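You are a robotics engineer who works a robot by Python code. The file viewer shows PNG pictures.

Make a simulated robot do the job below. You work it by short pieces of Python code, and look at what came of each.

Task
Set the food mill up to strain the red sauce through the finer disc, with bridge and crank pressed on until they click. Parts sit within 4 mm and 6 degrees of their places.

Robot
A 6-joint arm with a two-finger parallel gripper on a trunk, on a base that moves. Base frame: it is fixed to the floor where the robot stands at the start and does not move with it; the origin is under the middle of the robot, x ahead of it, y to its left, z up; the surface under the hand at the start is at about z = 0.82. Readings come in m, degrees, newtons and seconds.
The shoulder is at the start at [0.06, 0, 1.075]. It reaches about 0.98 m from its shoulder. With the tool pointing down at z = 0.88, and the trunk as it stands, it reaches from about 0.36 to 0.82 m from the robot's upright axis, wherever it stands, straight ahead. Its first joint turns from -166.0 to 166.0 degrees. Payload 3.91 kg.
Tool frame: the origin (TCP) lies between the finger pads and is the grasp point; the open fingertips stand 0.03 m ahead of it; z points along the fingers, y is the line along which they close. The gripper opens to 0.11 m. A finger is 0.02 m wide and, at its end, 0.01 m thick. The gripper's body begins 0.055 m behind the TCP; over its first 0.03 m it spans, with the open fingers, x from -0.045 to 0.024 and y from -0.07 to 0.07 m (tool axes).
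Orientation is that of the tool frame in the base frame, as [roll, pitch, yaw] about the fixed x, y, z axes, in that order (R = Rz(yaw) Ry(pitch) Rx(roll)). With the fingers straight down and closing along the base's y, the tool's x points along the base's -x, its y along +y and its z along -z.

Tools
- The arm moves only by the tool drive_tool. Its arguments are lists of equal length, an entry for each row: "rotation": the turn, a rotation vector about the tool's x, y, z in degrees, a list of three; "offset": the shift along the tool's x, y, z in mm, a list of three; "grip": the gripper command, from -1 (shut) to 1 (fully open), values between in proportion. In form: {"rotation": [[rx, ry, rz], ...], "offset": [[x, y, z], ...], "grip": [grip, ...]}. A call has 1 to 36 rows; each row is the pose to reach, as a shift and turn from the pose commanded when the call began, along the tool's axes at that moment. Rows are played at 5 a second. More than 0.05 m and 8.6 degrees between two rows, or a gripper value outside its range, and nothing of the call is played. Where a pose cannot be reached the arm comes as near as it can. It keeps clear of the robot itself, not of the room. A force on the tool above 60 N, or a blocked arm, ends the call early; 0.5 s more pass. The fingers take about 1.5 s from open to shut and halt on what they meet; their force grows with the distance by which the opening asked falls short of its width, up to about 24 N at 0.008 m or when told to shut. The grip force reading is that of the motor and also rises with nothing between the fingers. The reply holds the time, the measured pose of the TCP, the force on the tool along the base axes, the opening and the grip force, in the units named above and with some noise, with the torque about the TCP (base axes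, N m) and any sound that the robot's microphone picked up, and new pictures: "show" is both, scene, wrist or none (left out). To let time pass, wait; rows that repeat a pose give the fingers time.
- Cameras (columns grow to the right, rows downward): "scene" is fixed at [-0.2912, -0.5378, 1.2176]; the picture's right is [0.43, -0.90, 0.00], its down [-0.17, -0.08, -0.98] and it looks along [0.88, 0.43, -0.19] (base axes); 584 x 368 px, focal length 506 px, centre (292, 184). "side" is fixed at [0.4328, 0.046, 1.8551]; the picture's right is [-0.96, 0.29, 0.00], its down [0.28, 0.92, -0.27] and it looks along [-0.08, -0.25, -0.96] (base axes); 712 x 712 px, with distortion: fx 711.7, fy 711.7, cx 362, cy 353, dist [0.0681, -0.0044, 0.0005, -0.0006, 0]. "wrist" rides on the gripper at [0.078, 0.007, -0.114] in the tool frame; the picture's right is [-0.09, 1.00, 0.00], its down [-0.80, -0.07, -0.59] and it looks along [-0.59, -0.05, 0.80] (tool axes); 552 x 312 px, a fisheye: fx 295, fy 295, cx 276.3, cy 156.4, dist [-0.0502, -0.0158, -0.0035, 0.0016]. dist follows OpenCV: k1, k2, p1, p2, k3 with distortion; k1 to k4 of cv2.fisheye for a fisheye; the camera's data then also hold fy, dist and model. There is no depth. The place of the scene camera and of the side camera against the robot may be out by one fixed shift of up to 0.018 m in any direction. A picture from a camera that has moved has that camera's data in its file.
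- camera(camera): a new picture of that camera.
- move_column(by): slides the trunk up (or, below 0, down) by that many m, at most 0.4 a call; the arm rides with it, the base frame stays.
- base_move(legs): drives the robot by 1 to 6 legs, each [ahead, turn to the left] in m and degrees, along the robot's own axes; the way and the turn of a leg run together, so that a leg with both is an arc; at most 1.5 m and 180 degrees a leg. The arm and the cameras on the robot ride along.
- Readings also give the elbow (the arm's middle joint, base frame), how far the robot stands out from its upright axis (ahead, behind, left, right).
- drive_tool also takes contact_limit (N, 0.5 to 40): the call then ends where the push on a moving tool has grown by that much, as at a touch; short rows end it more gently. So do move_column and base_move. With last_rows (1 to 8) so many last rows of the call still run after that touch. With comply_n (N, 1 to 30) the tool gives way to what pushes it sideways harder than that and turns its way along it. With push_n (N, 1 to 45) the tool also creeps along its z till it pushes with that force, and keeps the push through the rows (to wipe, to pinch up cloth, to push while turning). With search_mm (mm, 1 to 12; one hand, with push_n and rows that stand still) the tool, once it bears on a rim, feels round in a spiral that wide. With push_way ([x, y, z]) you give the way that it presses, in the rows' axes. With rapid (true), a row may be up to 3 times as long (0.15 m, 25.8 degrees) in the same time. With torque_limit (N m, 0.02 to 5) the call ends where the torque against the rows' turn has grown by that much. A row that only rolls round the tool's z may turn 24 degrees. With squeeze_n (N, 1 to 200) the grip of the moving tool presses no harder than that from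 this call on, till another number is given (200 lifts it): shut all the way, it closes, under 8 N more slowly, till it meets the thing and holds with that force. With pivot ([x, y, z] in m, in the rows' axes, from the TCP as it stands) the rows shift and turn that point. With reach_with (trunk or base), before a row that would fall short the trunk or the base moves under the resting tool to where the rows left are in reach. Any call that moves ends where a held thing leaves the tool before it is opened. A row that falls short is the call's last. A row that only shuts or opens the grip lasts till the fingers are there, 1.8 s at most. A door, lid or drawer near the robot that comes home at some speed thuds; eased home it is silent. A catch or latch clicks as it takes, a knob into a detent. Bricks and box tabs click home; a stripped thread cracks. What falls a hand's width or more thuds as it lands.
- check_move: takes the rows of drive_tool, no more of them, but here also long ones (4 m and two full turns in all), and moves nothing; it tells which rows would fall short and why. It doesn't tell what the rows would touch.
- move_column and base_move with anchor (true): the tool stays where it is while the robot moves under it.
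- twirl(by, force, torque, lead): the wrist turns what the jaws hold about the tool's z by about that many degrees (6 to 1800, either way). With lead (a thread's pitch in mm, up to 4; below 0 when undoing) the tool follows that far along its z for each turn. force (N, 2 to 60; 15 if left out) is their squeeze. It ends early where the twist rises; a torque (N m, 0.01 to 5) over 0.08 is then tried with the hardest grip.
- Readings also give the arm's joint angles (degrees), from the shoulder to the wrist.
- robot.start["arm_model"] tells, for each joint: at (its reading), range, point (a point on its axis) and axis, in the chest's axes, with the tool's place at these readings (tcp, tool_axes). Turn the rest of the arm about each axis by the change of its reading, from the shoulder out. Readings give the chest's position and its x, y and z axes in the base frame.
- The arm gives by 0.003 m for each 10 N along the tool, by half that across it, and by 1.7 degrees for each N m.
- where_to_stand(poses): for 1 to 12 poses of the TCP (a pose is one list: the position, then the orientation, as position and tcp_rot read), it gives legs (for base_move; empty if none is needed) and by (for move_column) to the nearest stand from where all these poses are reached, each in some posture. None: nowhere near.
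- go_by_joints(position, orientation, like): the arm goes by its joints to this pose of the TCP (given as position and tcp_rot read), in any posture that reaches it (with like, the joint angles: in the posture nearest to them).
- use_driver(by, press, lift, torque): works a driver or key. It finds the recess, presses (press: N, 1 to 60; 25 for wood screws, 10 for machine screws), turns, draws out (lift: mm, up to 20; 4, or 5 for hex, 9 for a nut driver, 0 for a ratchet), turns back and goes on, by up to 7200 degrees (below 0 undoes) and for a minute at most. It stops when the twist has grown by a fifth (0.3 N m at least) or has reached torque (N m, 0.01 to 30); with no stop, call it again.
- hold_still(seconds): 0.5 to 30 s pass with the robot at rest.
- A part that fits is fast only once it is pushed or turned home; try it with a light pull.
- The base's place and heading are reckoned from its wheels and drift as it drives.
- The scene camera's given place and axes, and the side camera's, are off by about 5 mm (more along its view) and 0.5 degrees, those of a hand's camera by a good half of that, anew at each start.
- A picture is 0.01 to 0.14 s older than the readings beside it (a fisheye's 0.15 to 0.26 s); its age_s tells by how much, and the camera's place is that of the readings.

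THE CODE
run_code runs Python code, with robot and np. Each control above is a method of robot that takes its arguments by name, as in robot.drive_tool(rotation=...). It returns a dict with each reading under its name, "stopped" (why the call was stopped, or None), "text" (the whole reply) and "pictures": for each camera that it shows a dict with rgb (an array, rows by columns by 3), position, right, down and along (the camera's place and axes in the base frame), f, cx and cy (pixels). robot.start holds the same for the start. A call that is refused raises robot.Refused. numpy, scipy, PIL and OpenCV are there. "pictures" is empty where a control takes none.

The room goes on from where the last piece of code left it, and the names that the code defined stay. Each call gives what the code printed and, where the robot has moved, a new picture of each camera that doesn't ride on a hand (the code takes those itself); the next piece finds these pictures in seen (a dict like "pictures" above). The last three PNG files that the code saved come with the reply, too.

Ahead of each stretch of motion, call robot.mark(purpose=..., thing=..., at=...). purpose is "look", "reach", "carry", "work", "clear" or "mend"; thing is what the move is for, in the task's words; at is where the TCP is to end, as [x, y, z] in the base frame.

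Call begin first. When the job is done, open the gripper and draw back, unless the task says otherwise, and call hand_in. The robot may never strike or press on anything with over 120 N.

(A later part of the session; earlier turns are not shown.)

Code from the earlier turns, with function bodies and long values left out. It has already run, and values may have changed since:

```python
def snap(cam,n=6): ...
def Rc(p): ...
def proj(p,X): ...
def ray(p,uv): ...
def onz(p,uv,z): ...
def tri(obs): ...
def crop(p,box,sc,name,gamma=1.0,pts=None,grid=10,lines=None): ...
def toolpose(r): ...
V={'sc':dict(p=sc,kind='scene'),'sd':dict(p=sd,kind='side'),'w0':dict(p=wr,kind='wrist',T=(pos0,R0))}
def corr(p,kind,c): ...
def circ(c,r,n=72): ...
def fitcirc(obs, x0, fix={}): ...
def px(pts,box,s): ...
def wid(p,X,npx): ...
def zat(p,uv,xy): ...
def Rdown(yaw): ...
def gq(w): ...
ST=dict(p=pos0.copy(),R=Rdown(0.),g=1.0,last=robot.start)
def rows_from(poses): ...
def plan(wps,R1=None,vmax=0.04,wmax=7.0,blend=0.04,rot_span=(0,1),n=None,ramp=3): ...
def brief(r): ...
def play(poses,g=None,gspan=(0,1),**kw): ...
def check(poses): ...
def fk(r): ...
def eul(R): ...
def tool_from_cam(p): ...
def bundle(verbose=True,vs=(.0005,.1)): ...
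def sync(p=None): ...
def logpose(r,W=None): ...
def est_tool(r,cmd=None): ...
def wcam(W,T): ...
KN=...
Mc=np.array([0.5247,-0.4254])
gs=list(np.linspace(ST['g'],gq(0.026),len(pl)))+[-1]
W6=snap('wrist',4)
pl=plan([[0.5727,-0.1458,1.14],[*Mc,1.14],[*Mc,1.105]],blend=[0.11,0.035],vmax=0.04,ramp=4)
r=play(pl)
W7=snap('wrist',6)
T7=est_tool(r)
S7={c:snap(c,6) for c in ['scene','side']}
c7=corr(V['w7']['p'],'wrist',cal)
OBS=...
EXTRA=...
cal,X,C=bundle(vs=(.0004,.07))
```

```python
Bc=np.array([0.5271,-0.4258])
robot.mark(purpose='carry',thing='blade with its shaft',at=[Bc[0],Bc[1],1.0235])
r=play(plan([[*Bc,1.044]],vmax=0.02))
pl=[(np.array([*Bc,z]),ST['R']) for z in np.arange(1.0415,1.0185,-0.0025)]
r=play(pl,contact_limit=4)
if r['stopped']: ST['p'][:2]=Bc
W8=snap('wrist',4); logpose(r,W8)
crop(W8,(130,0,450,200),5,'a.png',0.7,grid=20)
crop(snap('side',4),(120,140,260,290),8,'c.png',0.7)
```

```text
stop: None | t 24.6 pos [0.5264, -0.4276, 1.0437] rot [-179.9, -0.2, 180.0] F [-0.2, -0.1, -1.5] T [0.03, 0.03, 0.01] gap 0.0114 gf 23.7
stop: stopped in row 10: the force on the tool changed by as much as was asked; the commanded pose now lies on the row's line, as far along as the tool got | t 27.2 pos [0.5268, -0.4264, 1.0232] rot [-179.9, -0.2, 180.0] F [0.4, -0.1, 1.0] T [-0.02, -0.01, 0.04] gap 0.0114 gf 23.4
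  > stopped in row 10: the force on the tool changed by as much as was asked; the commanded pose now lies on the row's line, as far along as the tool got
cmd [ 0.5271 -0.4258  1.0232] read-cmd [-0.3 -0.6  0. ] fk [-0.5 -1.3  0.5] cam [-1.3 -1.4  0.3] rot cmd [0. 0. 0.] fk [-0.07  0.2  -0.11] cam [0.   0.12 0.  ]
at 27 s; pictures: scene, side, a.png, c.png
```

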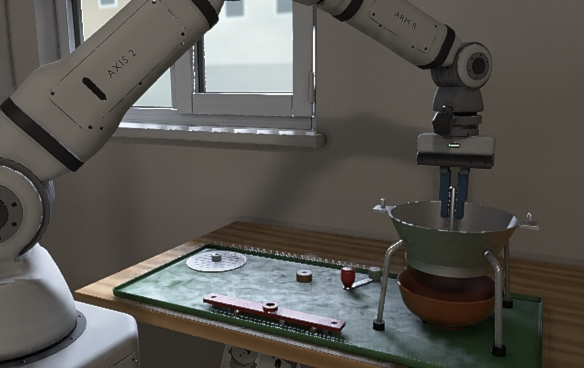

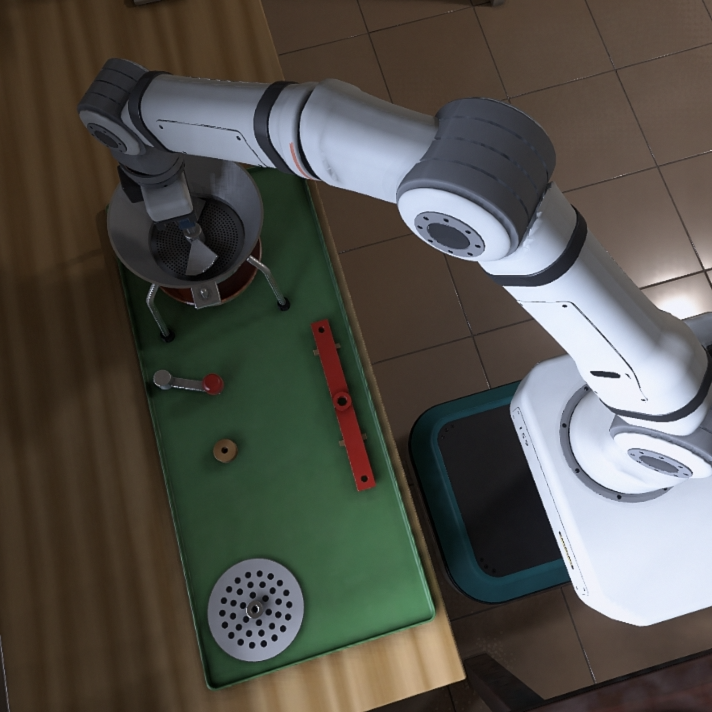

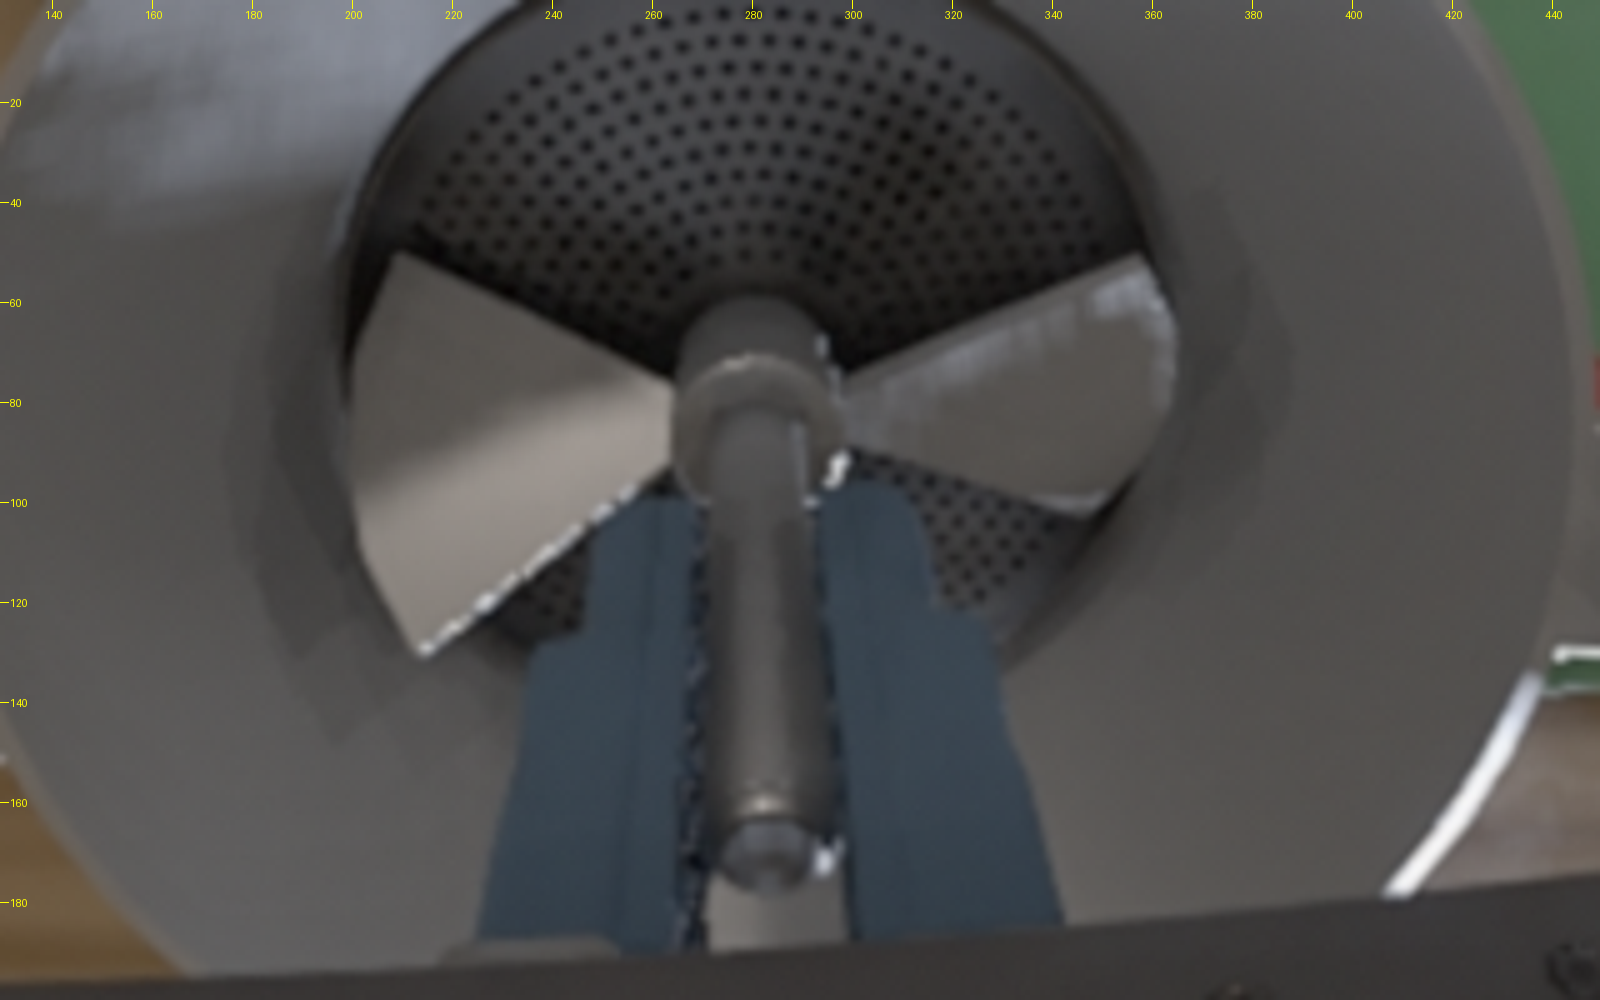

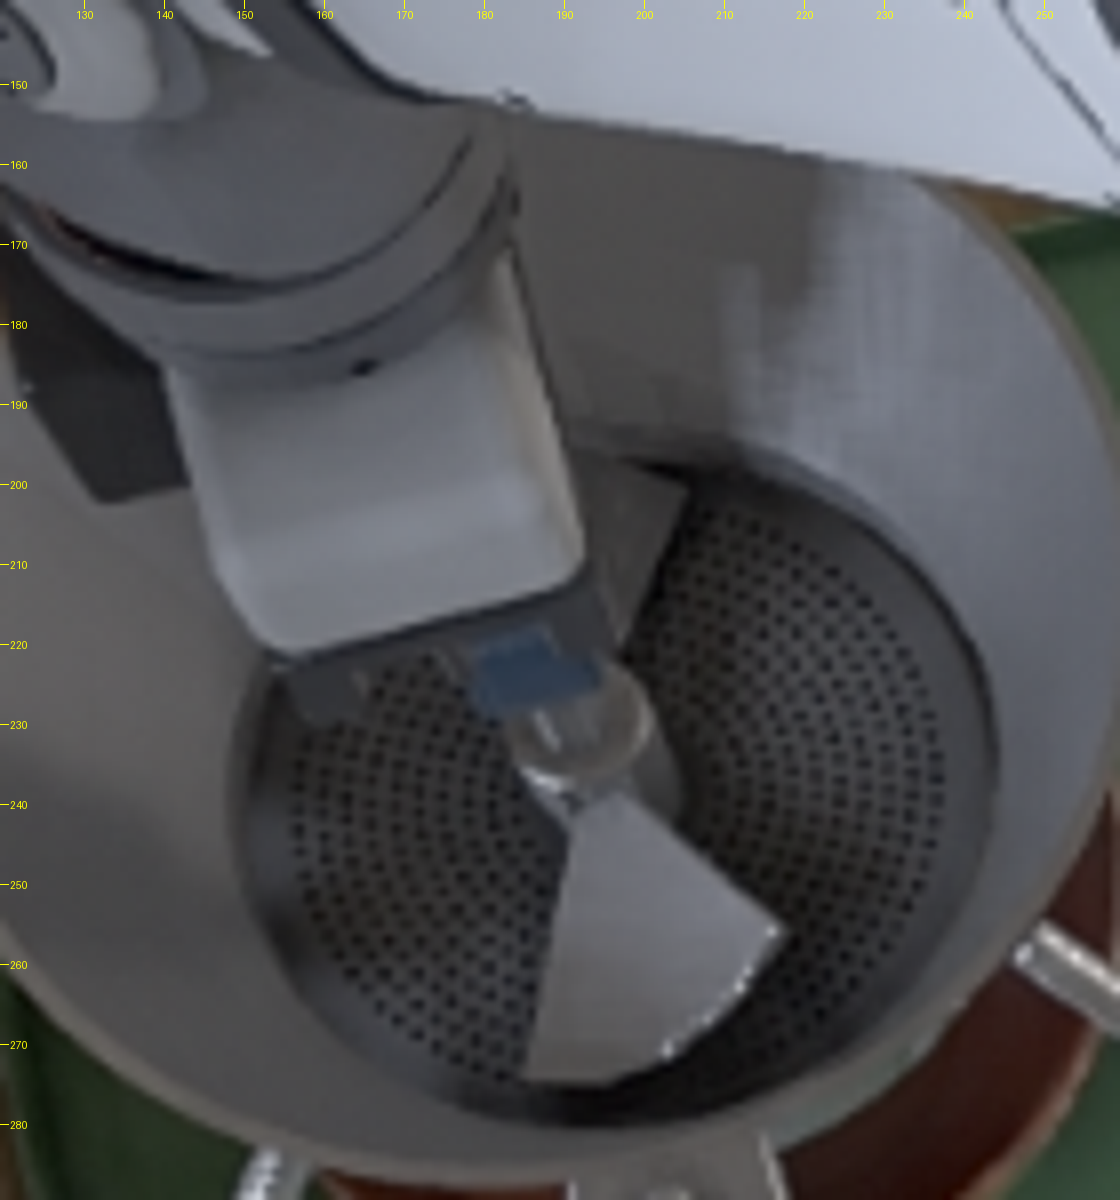

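```python
robot.mark(purpose='clear',thing='blade with its shaft',at=ST['p'].tolist())
r=play([(ST['p'].copy(),ST['R'])],g=gq(0.042))
BR=np.array([0.3951,-0.1646])
robot.mark(purpose='reach',thing='bridge',at=[BR[0],BR[1],0.859])
pl=plan([[*Bc,1.125],[0.41,-0.20,1.09],[*BR,0.99],[*BR,0.925]],R1=Rdown(89.67),blend=[0.035,0.1,0.04],vmax=0.04,wmax=8.2,rot_span=(0.1,0.92))
print(np.array([np.r_[p,eul(R)[2]] for p,R in pl]).round(3)); check(pl)
```

```text
stop: None | t 28.2 pos [0.5269, -0.4264, 1.0228] rot [-179.9, -0.2, 180.0] F [-0.1, 0.7, -0.1] T [-0.01, 0.02, 0.01] gap 0.0423 gf 0.0
  > mean force: [0.27, -0.12, 0.11]
[[ 0.527 -0.426  1.032  0.   ]
 [ 0.527 -0.426  1.053  0.   ]
 [ 0.527 -0.426  1.087  2.94 ]
 [ 0.52  -0.413  1.119 11.1  ]
 [ 0.503 -0.38   1.118 19.26 ]
 [ 0.486 -0.347  1.113 27.42 ]
 [ 0.469 -0.314  1.108 35.58 ]
 [ 0.452 -0.281  1.102 43.74 ]
 [ 0.435 -0.249  1.095 51.9  ]
 [ 0.42  -0.218  1.081 60.06 ]
 [ 0.407 -0.192  1.058 68.22 ]
 [ 0.4   -0.177  1.024 76.38 ]
 [ 0.396 -0.168  0.988 84.55 ]
 [ 0.395 -0.165  0.955 89.67 ]
 [ 0.395 -0.165  0.934 89.67 ]
 [ 0.395 -0.165  0.925 89.67 ]]
16 every row is in reach
at 28 s; pictures: scene, side
```

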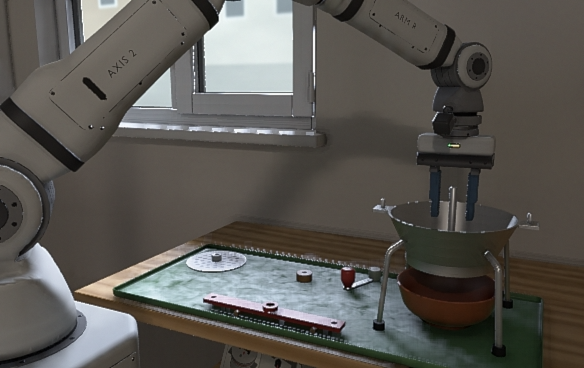

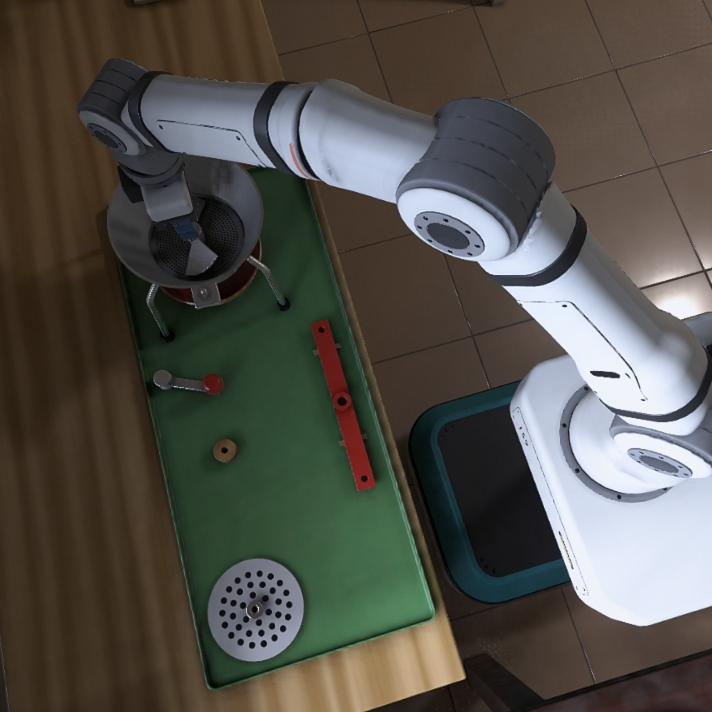

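```python
r=play(pl)
W9=snap('wrist',6); logpose(r,W9); T9=est_tool(r)
S9={c:snap(c,6) for c in ['scene','side']}
V['w9']=dict(p=wcam(W9,T9),kind='wrist'); c9=corr(V['w9']['p'],'wrist',cal)
crop(W9,(170,0,400,200),5,'a.png',0.7,grid=20,pts=proj(c9,[X['bmid'],X['bL'],X['bR']]))
crop(S9['scene'],(195,110,355,340),6,'b.png',0.6)
crop(S9['side'],(120,120,260,320),7,'c.png',0.7,pts=proj(C['sd'],[X['pegL'],X['pegR'],[.5262,-.4265,1.043]]))
```

```text
stop: None | t 31.8 pos [0.3949, -0.166, 0.926] rot [179.8, 0.1, -90.4] F [-1.1, -0.2, -0.2] T [0.0, 0.05, -0.03] gap 0.0423 gf 0.0
cmd [ 0.3951 -0.1646  0.925 ] read-cmd [-0.2 -1.4  1. ] fk [-0.2 -1.4 -0.1] cam [-0.7 -0.3  0.1] rot cmd [ 0.    0.   89.67] fk [ 2.200e-01 -6.000e-02  8.959e+01] cam [ 0.17 -0.1  89.63]
at 32 s; pictures: scene, side, a.png, b.png, c.png
```

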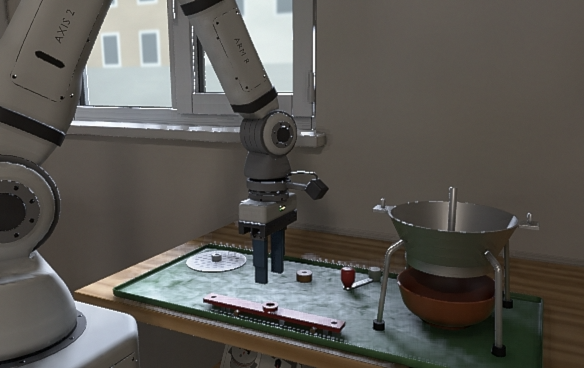

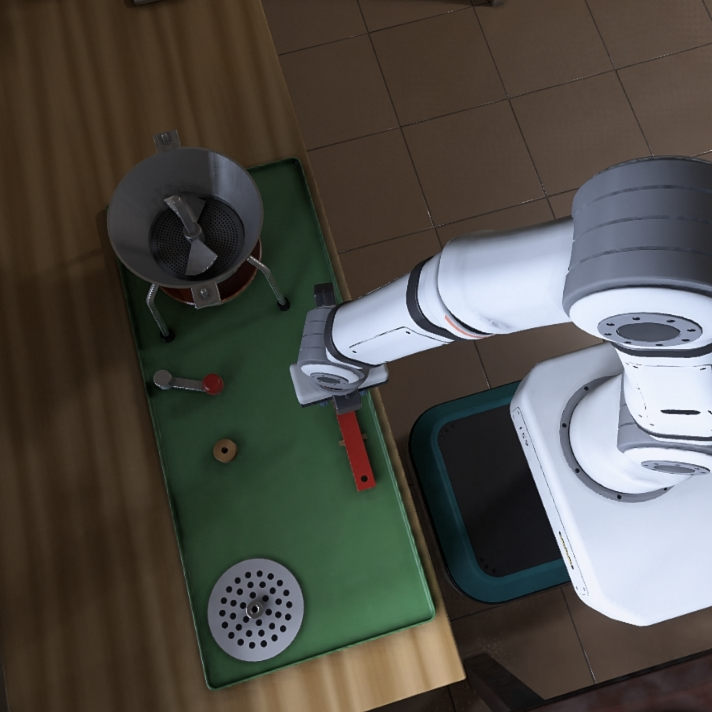

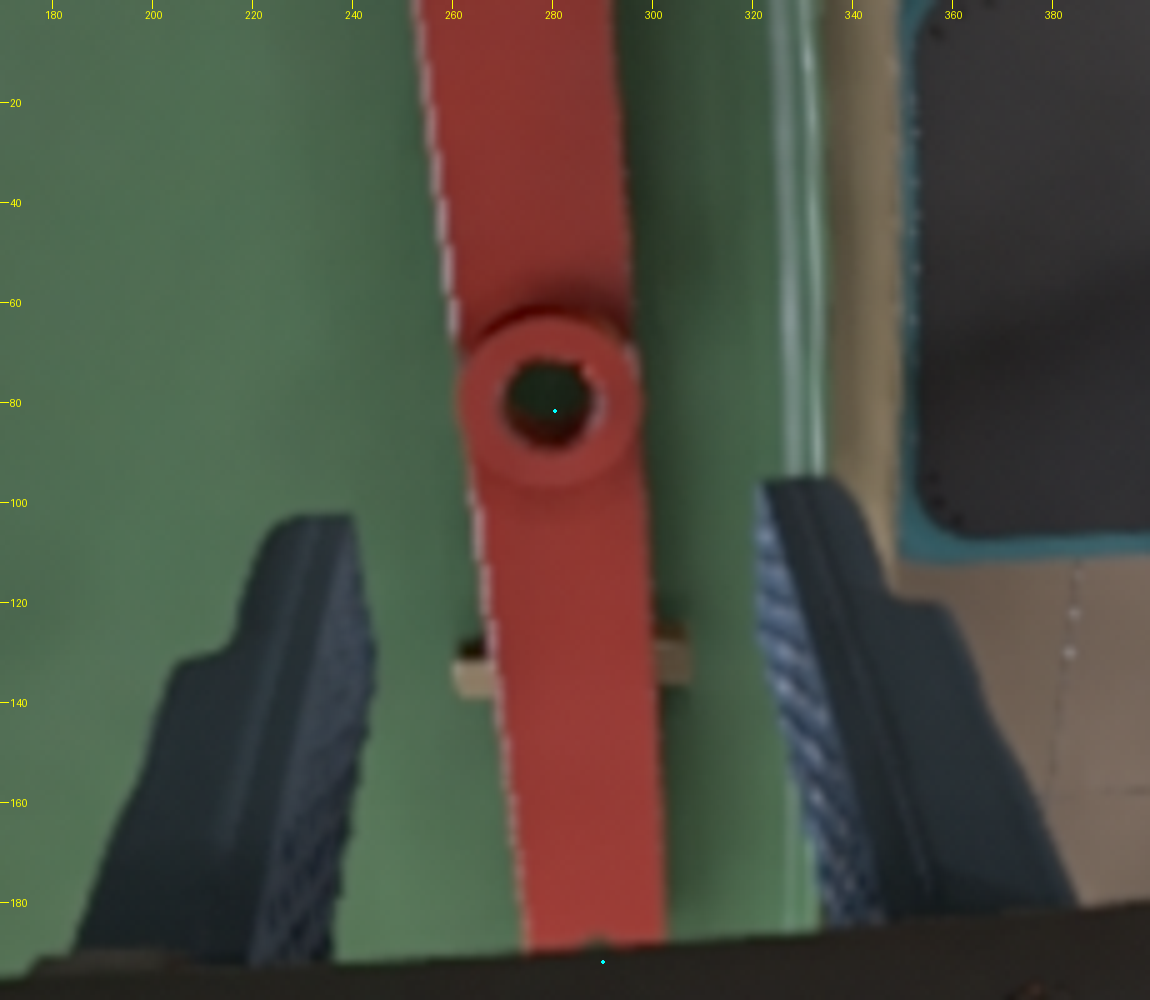

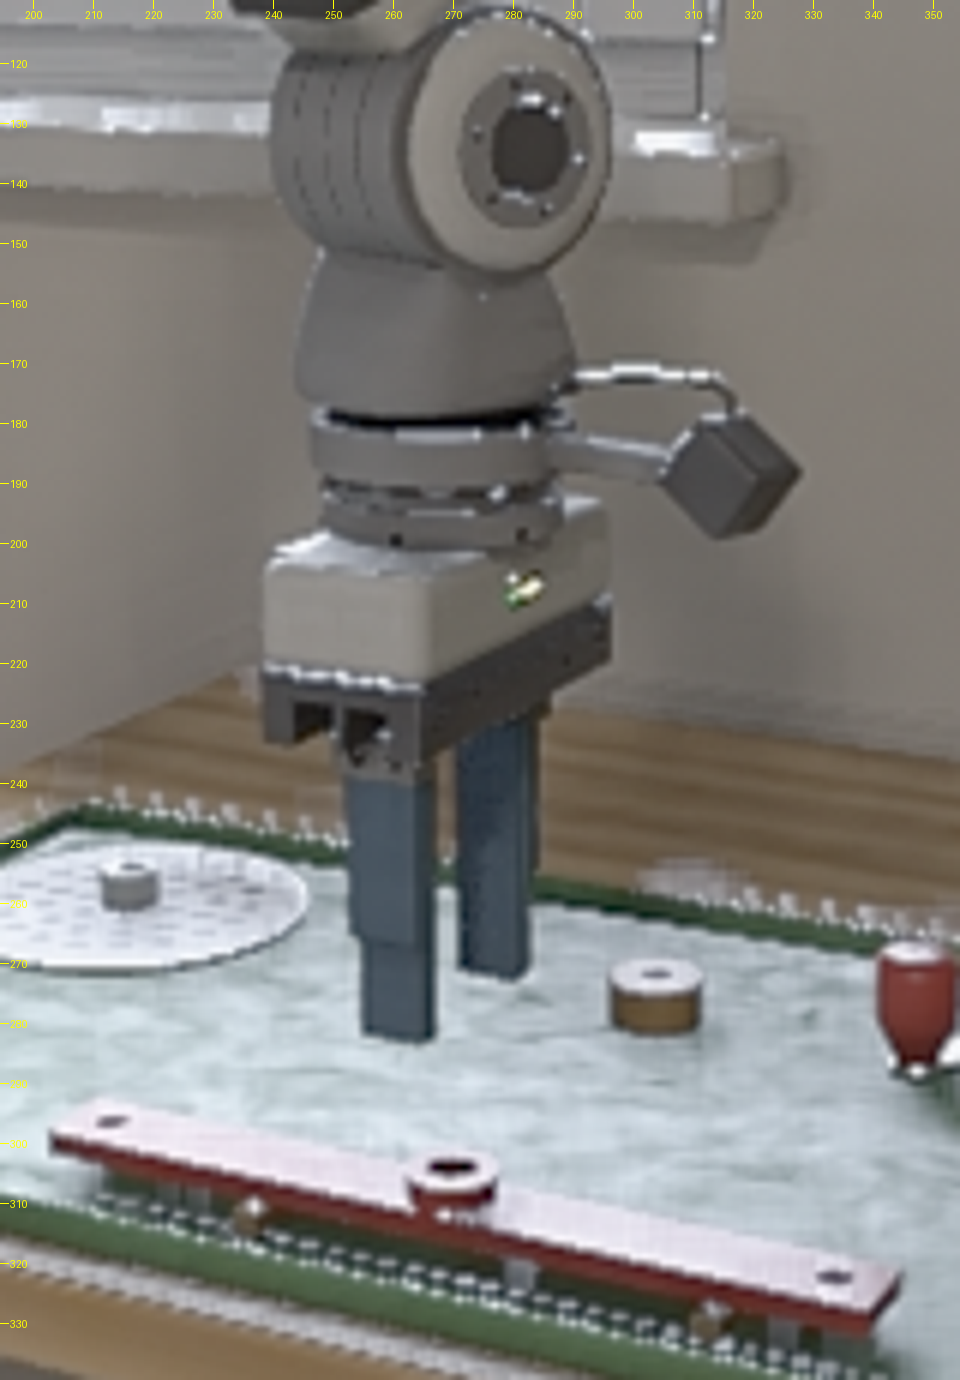

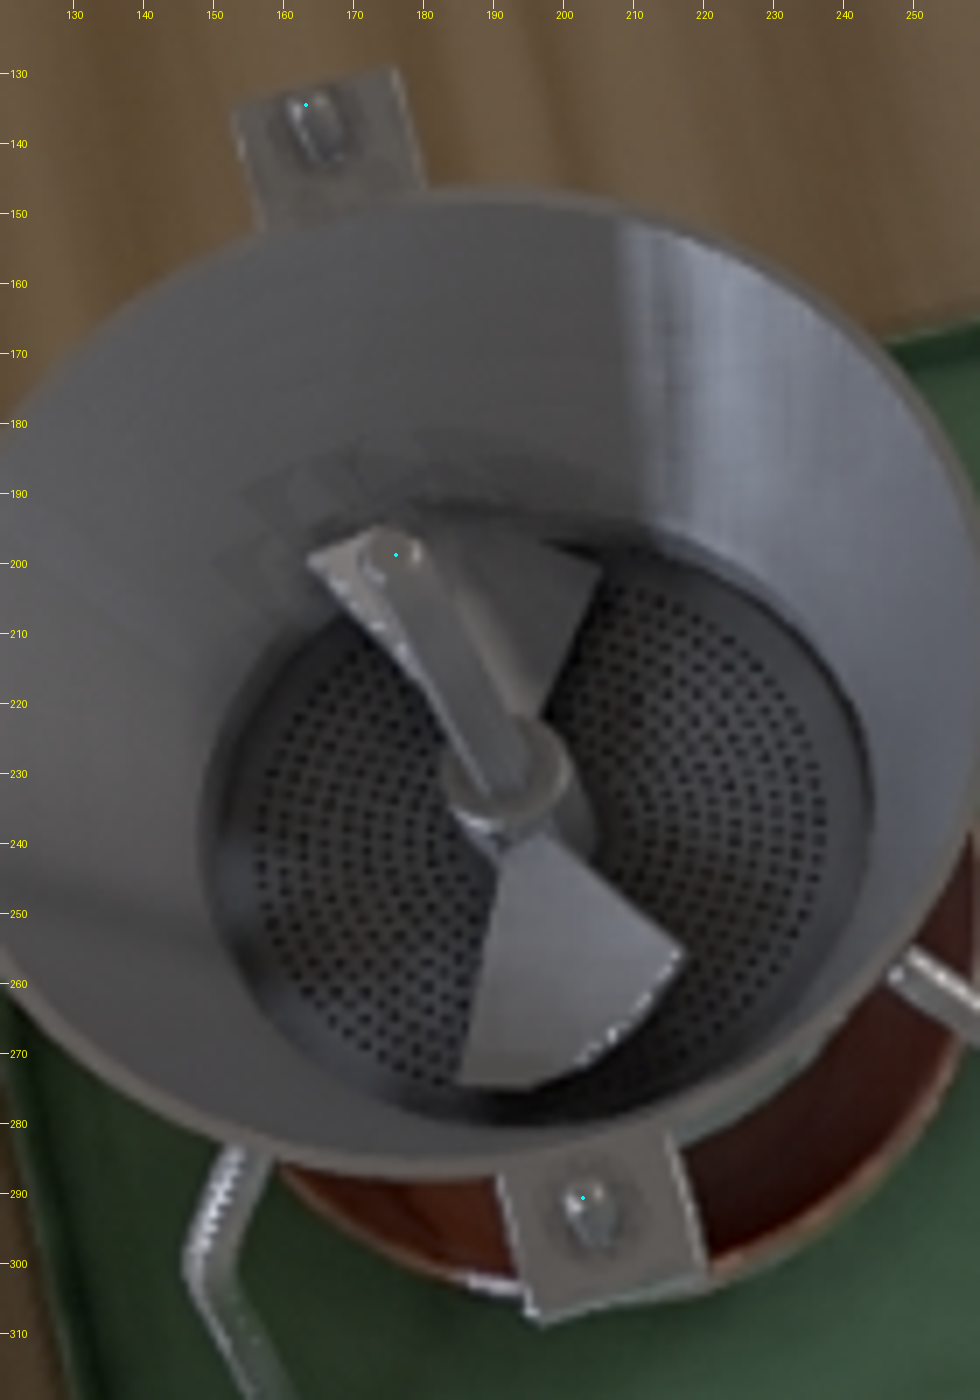

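```python
OBS+=[('bmid','w9',(279.3,79.7),.4),('stop','sd',(175.6,198.6),.6)]
crop(S9['scene'],(430,175,480,235),14,'a.png',0.7)
b9=(195,110)
KN+=[('sc',np.array((.01,.0211,.03)),tuple(px([(437,1040)],b9,6)[0]),1.0,T9),('sc',np.array((-.01,-.0211,.03)),tuple(px([(457,970)],b9,6)[0]),1.0,T9)]
OBS+=[('stop','sc',(452.6,186.7),.7)]
cal,X,C=bundle(vs=(.0004,.07))
def edge_pts(W,rows,cols):
    im=W['rgb']; red=im[...,0]-im[...,1]; L=[];Rr=[]
    for v in rows:
        s=red[v,cols[0]:cols[1]]; hi=np.percentile(s,85); lo=np.percentile(s,10); th=(hi+lo)/2
        i=np.where(s>th)[0]; a,b=i[0],i[-1]
        L.append((cols[0]+a-(s[a]-th)/(s[a]-s[a-1]),v)); Rr.append((cols[0]+b+(s[b]-th)/(s[b]-s[b+1]),v))
    return np.array(L),np.array(Rr)
L,Rr=edge_pts(W9,list(range(2,55,4))+list(range(102,120,4))+list(range(145,184,4)),(240,315))
for E in (L,Rr):
    Q=onz(C['w9'],E,0.8378); k=np.polyfit(Q[:,1]+.165,Q[:,0],1); print('edge x',k[1].round(4),'ang',np.degrees(k[0]).round(2),Q[[0,-1],1])
for a,b in(('bL','bR'),('pegL','pegR')):
    d=X[a]-X[b]; print(a,np.degrees(np.arctan2(d[0],d[1])),np.linalg.norm(d),(X[a]+X[b])/2)
print(T9[0])
```

```text
shaft w0 [-0.2 -0.7]
kn sc [-1.5  0.2]
kn w3 [-0.5 -1. ]
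kn sc [ 0.9 -1. ]
cost 22.4 c [-0.4 -0.3 -1.1 -0.1  0.4  0.6  0.8  0.1 -0.2  0.2 -0.4  0.1 -0.4  0.1
  0.7 -1.4  0.5  0.1  0.3  0.3  0.4  1. ]
bL [ 0.3961 -0.0523  0.8376] [0.6 0.6 0.8]
bR [ 0.395  -0.279   0.8377] [0.7 0.6 0.8]
bhub [ 0.5733 -0.1466  0.8527] [0.7 0.6 0.9]
bhub7 [ 0.5237 -0.4264  1.0352] [0.7 0.5 0.9]
bmid [ 0.3956 -0.1658  0.845 ] [0.4 0.5 0.9]
chub [ 0.6333 -0.272   0.8444] [0.8 0.7 1.2]
coarse [0.5831 0.0683 0.8386] [0.8 0.8 1. ]
dhub [ 0.5267 -0.4271  0.9387] [0.7 0.6 1.1]
f1 [ 0.438  -0.338   0.8268] [1.1 0.9 1.2]
f2 [ 0.4373 -0.5158  0.8268] [1.9 1.1 1.3]
f3 [ 0.6153 -0.3393  0.8266] [1.1 1.1 1.5]
fine [0.4345 0.0691 0.8386] [0.6 0.5 0.9]
hub3 [ 0.5253 -0.4272  1.0326] [0.8 0.3 0.9]
knob [ 0.5637 -0.2392  0.8634] [0.9 0.7 1.2]
pegL [ 0.5266 -0.3129  1.013 ] [0.6 0.5 0.8]
pegR [ 0.5252 -0.5388  1.0131] [0.7 0.6 0.8]
shaft [ 0.5728 -0.1465  0.9415] [0.6 0.4 0.9]
shaft7 [ 0.5246 -0.4262  1.1239] [0.9 0.5 0.9]
stop [ 0.527  -0.4268  1.0428] [1.  0.9 1.2]
edge x 0.4086 ang 0.44 [-0.22318552 -0.06629224]
edge x 0.3826 ang 0.32 [-0.22056191 -0.06370531]
bL 0.2886373127666119 0.2266573031147434 [ 0.39555218 -0.16566307  0.83765864]
pegL 0.3502546724219262 0.2259328972063562 [ 0.52587331 -0.42585292  1.01307692]
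[ 0.39498607 -0.16565049  0.92496766]
at 32 s; pictures: a.png
```

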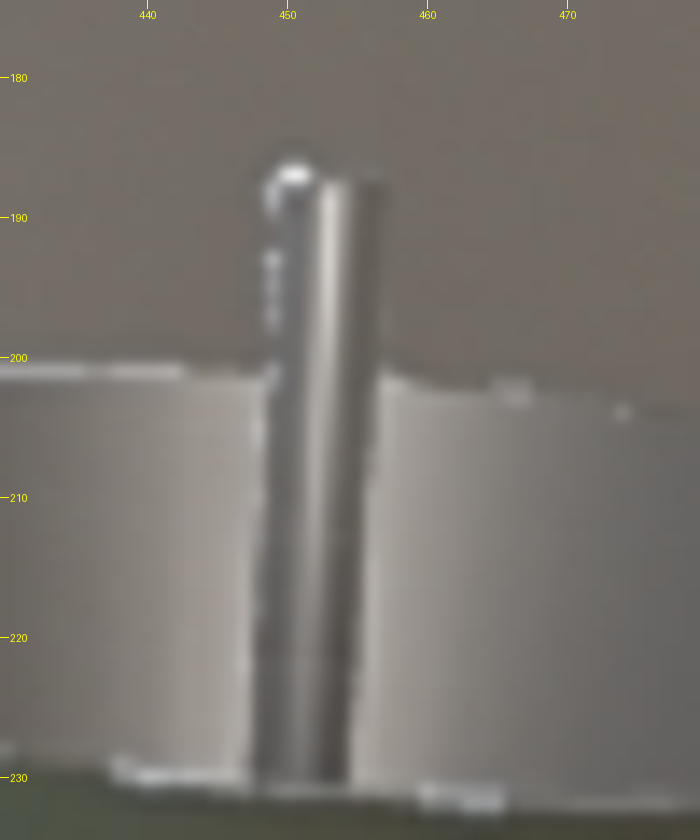

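```python
robot.mark(purpose='reach',thing='bridge',at=[0.3957,-0.1648,0.857])
pl=plan([[0.3957,-0.1648,0.857]],vmax=0.022)
gs=list(np.linspace(ST['g'],gq(0.038),len(pl)))+[-1]
r=play(pl+[pl[-1]],g=gs)
W10=snap('wrist',4); logpose(r,W10); T10=est_tool(r)
crop(W10,(170,0,400,200),5,'a.png',0.8,grid=20)
crop(snap('scene',4),(195,250,355,340),8,'b.png',0.7)
```

```text
stop: None | t 34.3 pos [0.3951, -0.1664, 0.8567] rot [179.8, 0.1, -90.4] F [-1.1, -0.2, 0.8] T [-0.02, 0.01, 0.04] gap 0.0256 gf 23.9
cmd [ 0.3957 -0.1648  0.857 ] read-cmd [-0.6 -1.6 -0.3] fk [-0.1 -1.4  0.3] cam [-1.1 -1.8  0.4] rot cmd [ 0.    0.   89.67] fk [ 2.00e-01 -6.00e-02  8.96e+01] cam [ 0.23 -0.1  89.56]
at 34 s; pictures: scene, side, a.png, b.png
```

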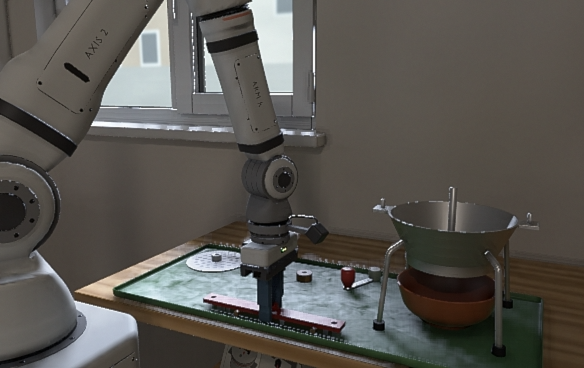

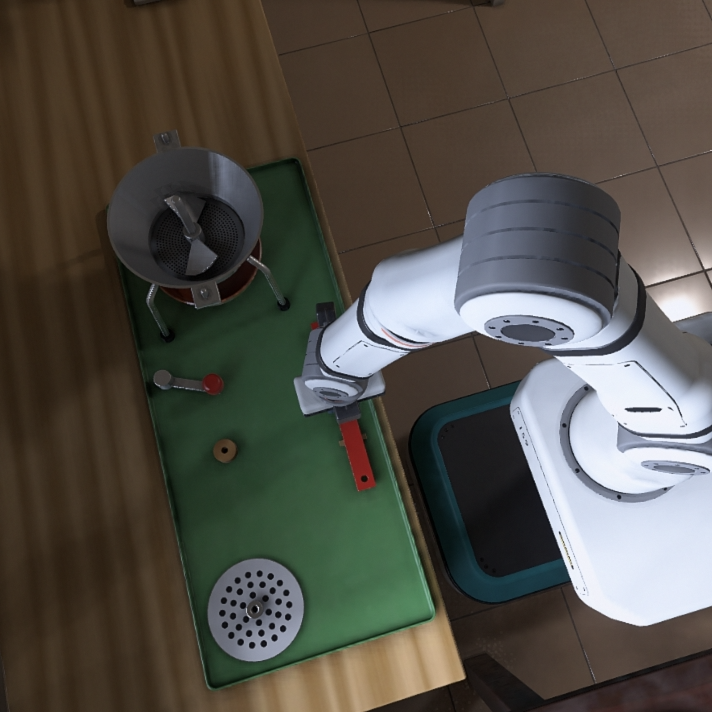

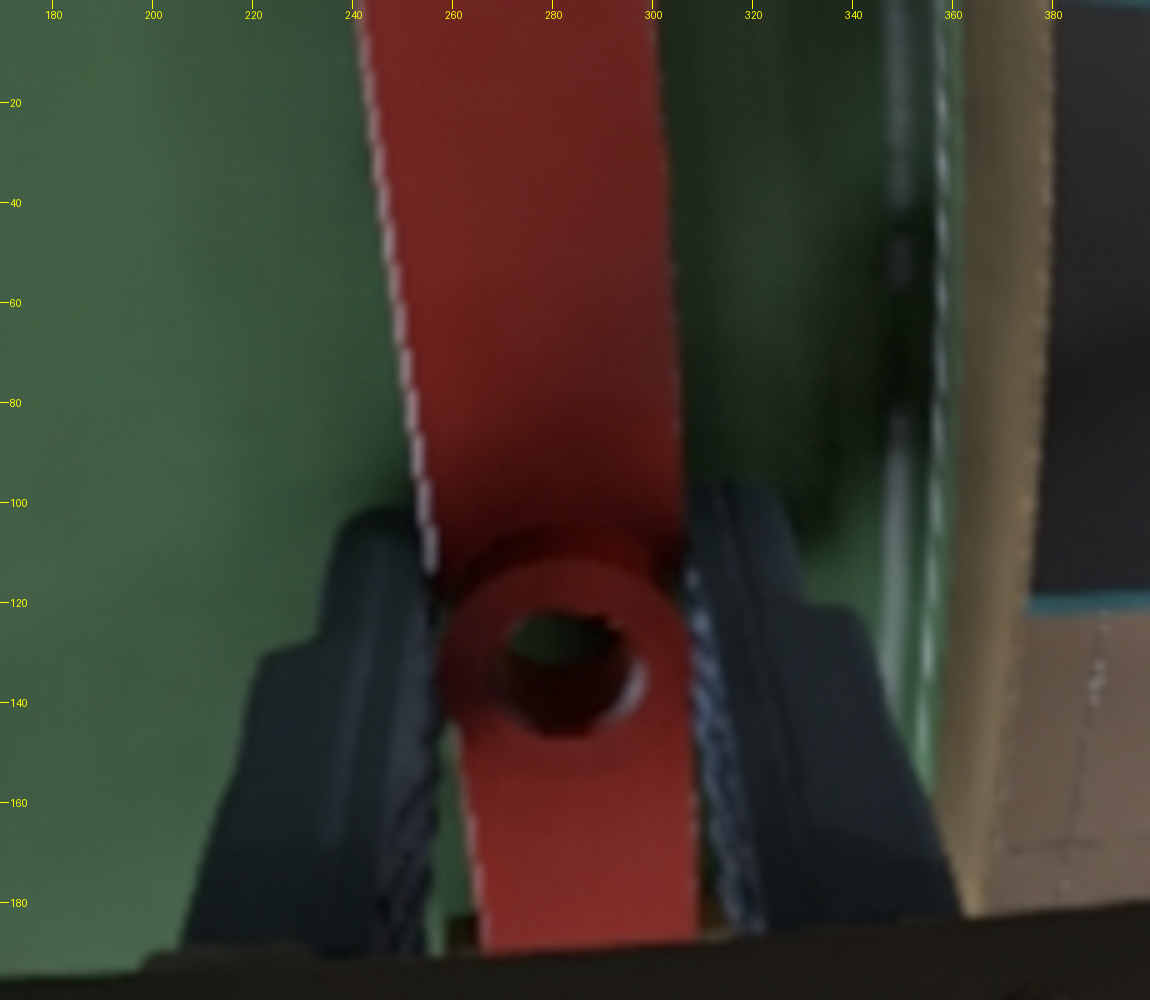

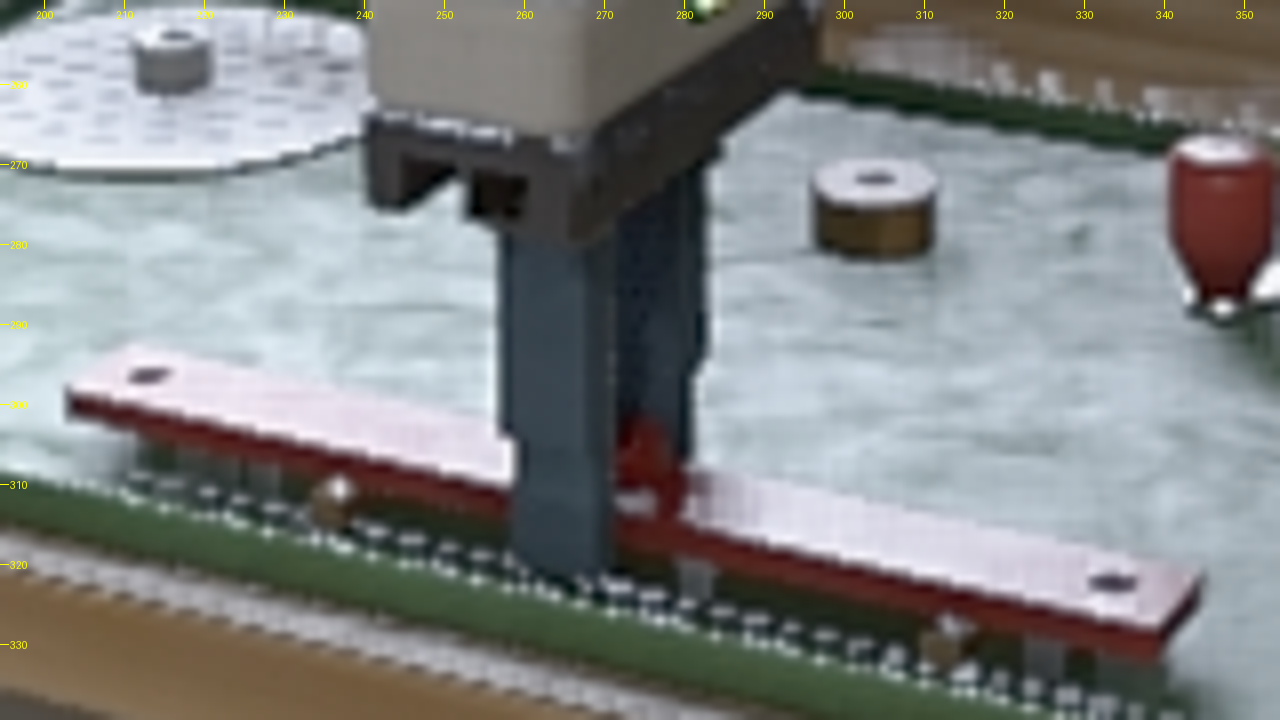

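```python
Gc=np.array([0.5266,-0.4252])
robot.mark(purpose='carry',thing='bridge',at=[Gc[0],Gc[1],1.024])
pl=plan([[0.3957,-0.1648,1.115],[*Gc,1.115],[*Gc,1.079]],blend=[0.11,0.035],vmax=0.04,ramp=4)
print(np.array([p for p,R in pl]).round(3)); check(pl)
r=play(pl)
W11=snap('wrist',6); logpose(r,W11); T11=est_tool(r)
S11={c:snap(c,6) for c in ['scene','side']}
V['w11']=dict(p=wcam(W11,T11),kind='wrist'); c11=corr(V['w11']['p'],'wrist',cal)
crop(W11,(170,0,400,200),5,'a.png',0.7,grid=20,pts=proj(c11,[X['pegL'],X['stop']]))
crop(S11['scene'],(365,140,550,240),8,'b.png',0.7)
crop(S11['side'],(120,100,260,320),7,'c.png',0.7)
```

```text
[[ 0.396 -0.165  0.864]
 [ 0.396 -0.165  0.881]
 [ 0.396 -0.165  0.907]
 [ 0.396 -0.165  0.944]
 [ 0.396 -0.165  0.984]
 [ 0.396 -0.166  1.023]
 [ 0.4   -0.174  1.062]
 [ 0.411 -0.195  1.093]
 [ 0.427 -0.227  1.11 ]
 [ 0.444 -0.262  1.115]
 [ 0.462 -0.297  1.115]
 [ 0.48  -0.332  1.115]
 [ 0.498 -0.368  1.115]
 [ 0.514 -0.4    1.115]
 [ 0.524 -0.42   1.102]
 [ 0.526 -0.425  1.086]
 [ 0.527 -0.425  1.079]]
17 every row is in reach
stop: None | t 38.2 pos [0.5257, -0.4254, 1.0786] rot [179.8, 0.0, -90.4] F [-0.3, 0.0, -0.3] T [0.01, 0.0, 0.0] gap 0.0256 gf 23.9
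cmd [ 0.5266 -0.4252  1.079 ] read-cmd [-0.9 -0.2 -0.4] fk [-0.7 -2.  -0.7] cam [-2.  -2.  -1.4] rot cmd [ 0.    0.   89.67] fk [ 2.300e-01 -7.000e-02  8.954e+01] cam [ 1.600e-01 -4.000e-02  8.952e+01]
at 38 s; pictures: scene, side, a.png, b.png, c.png
```

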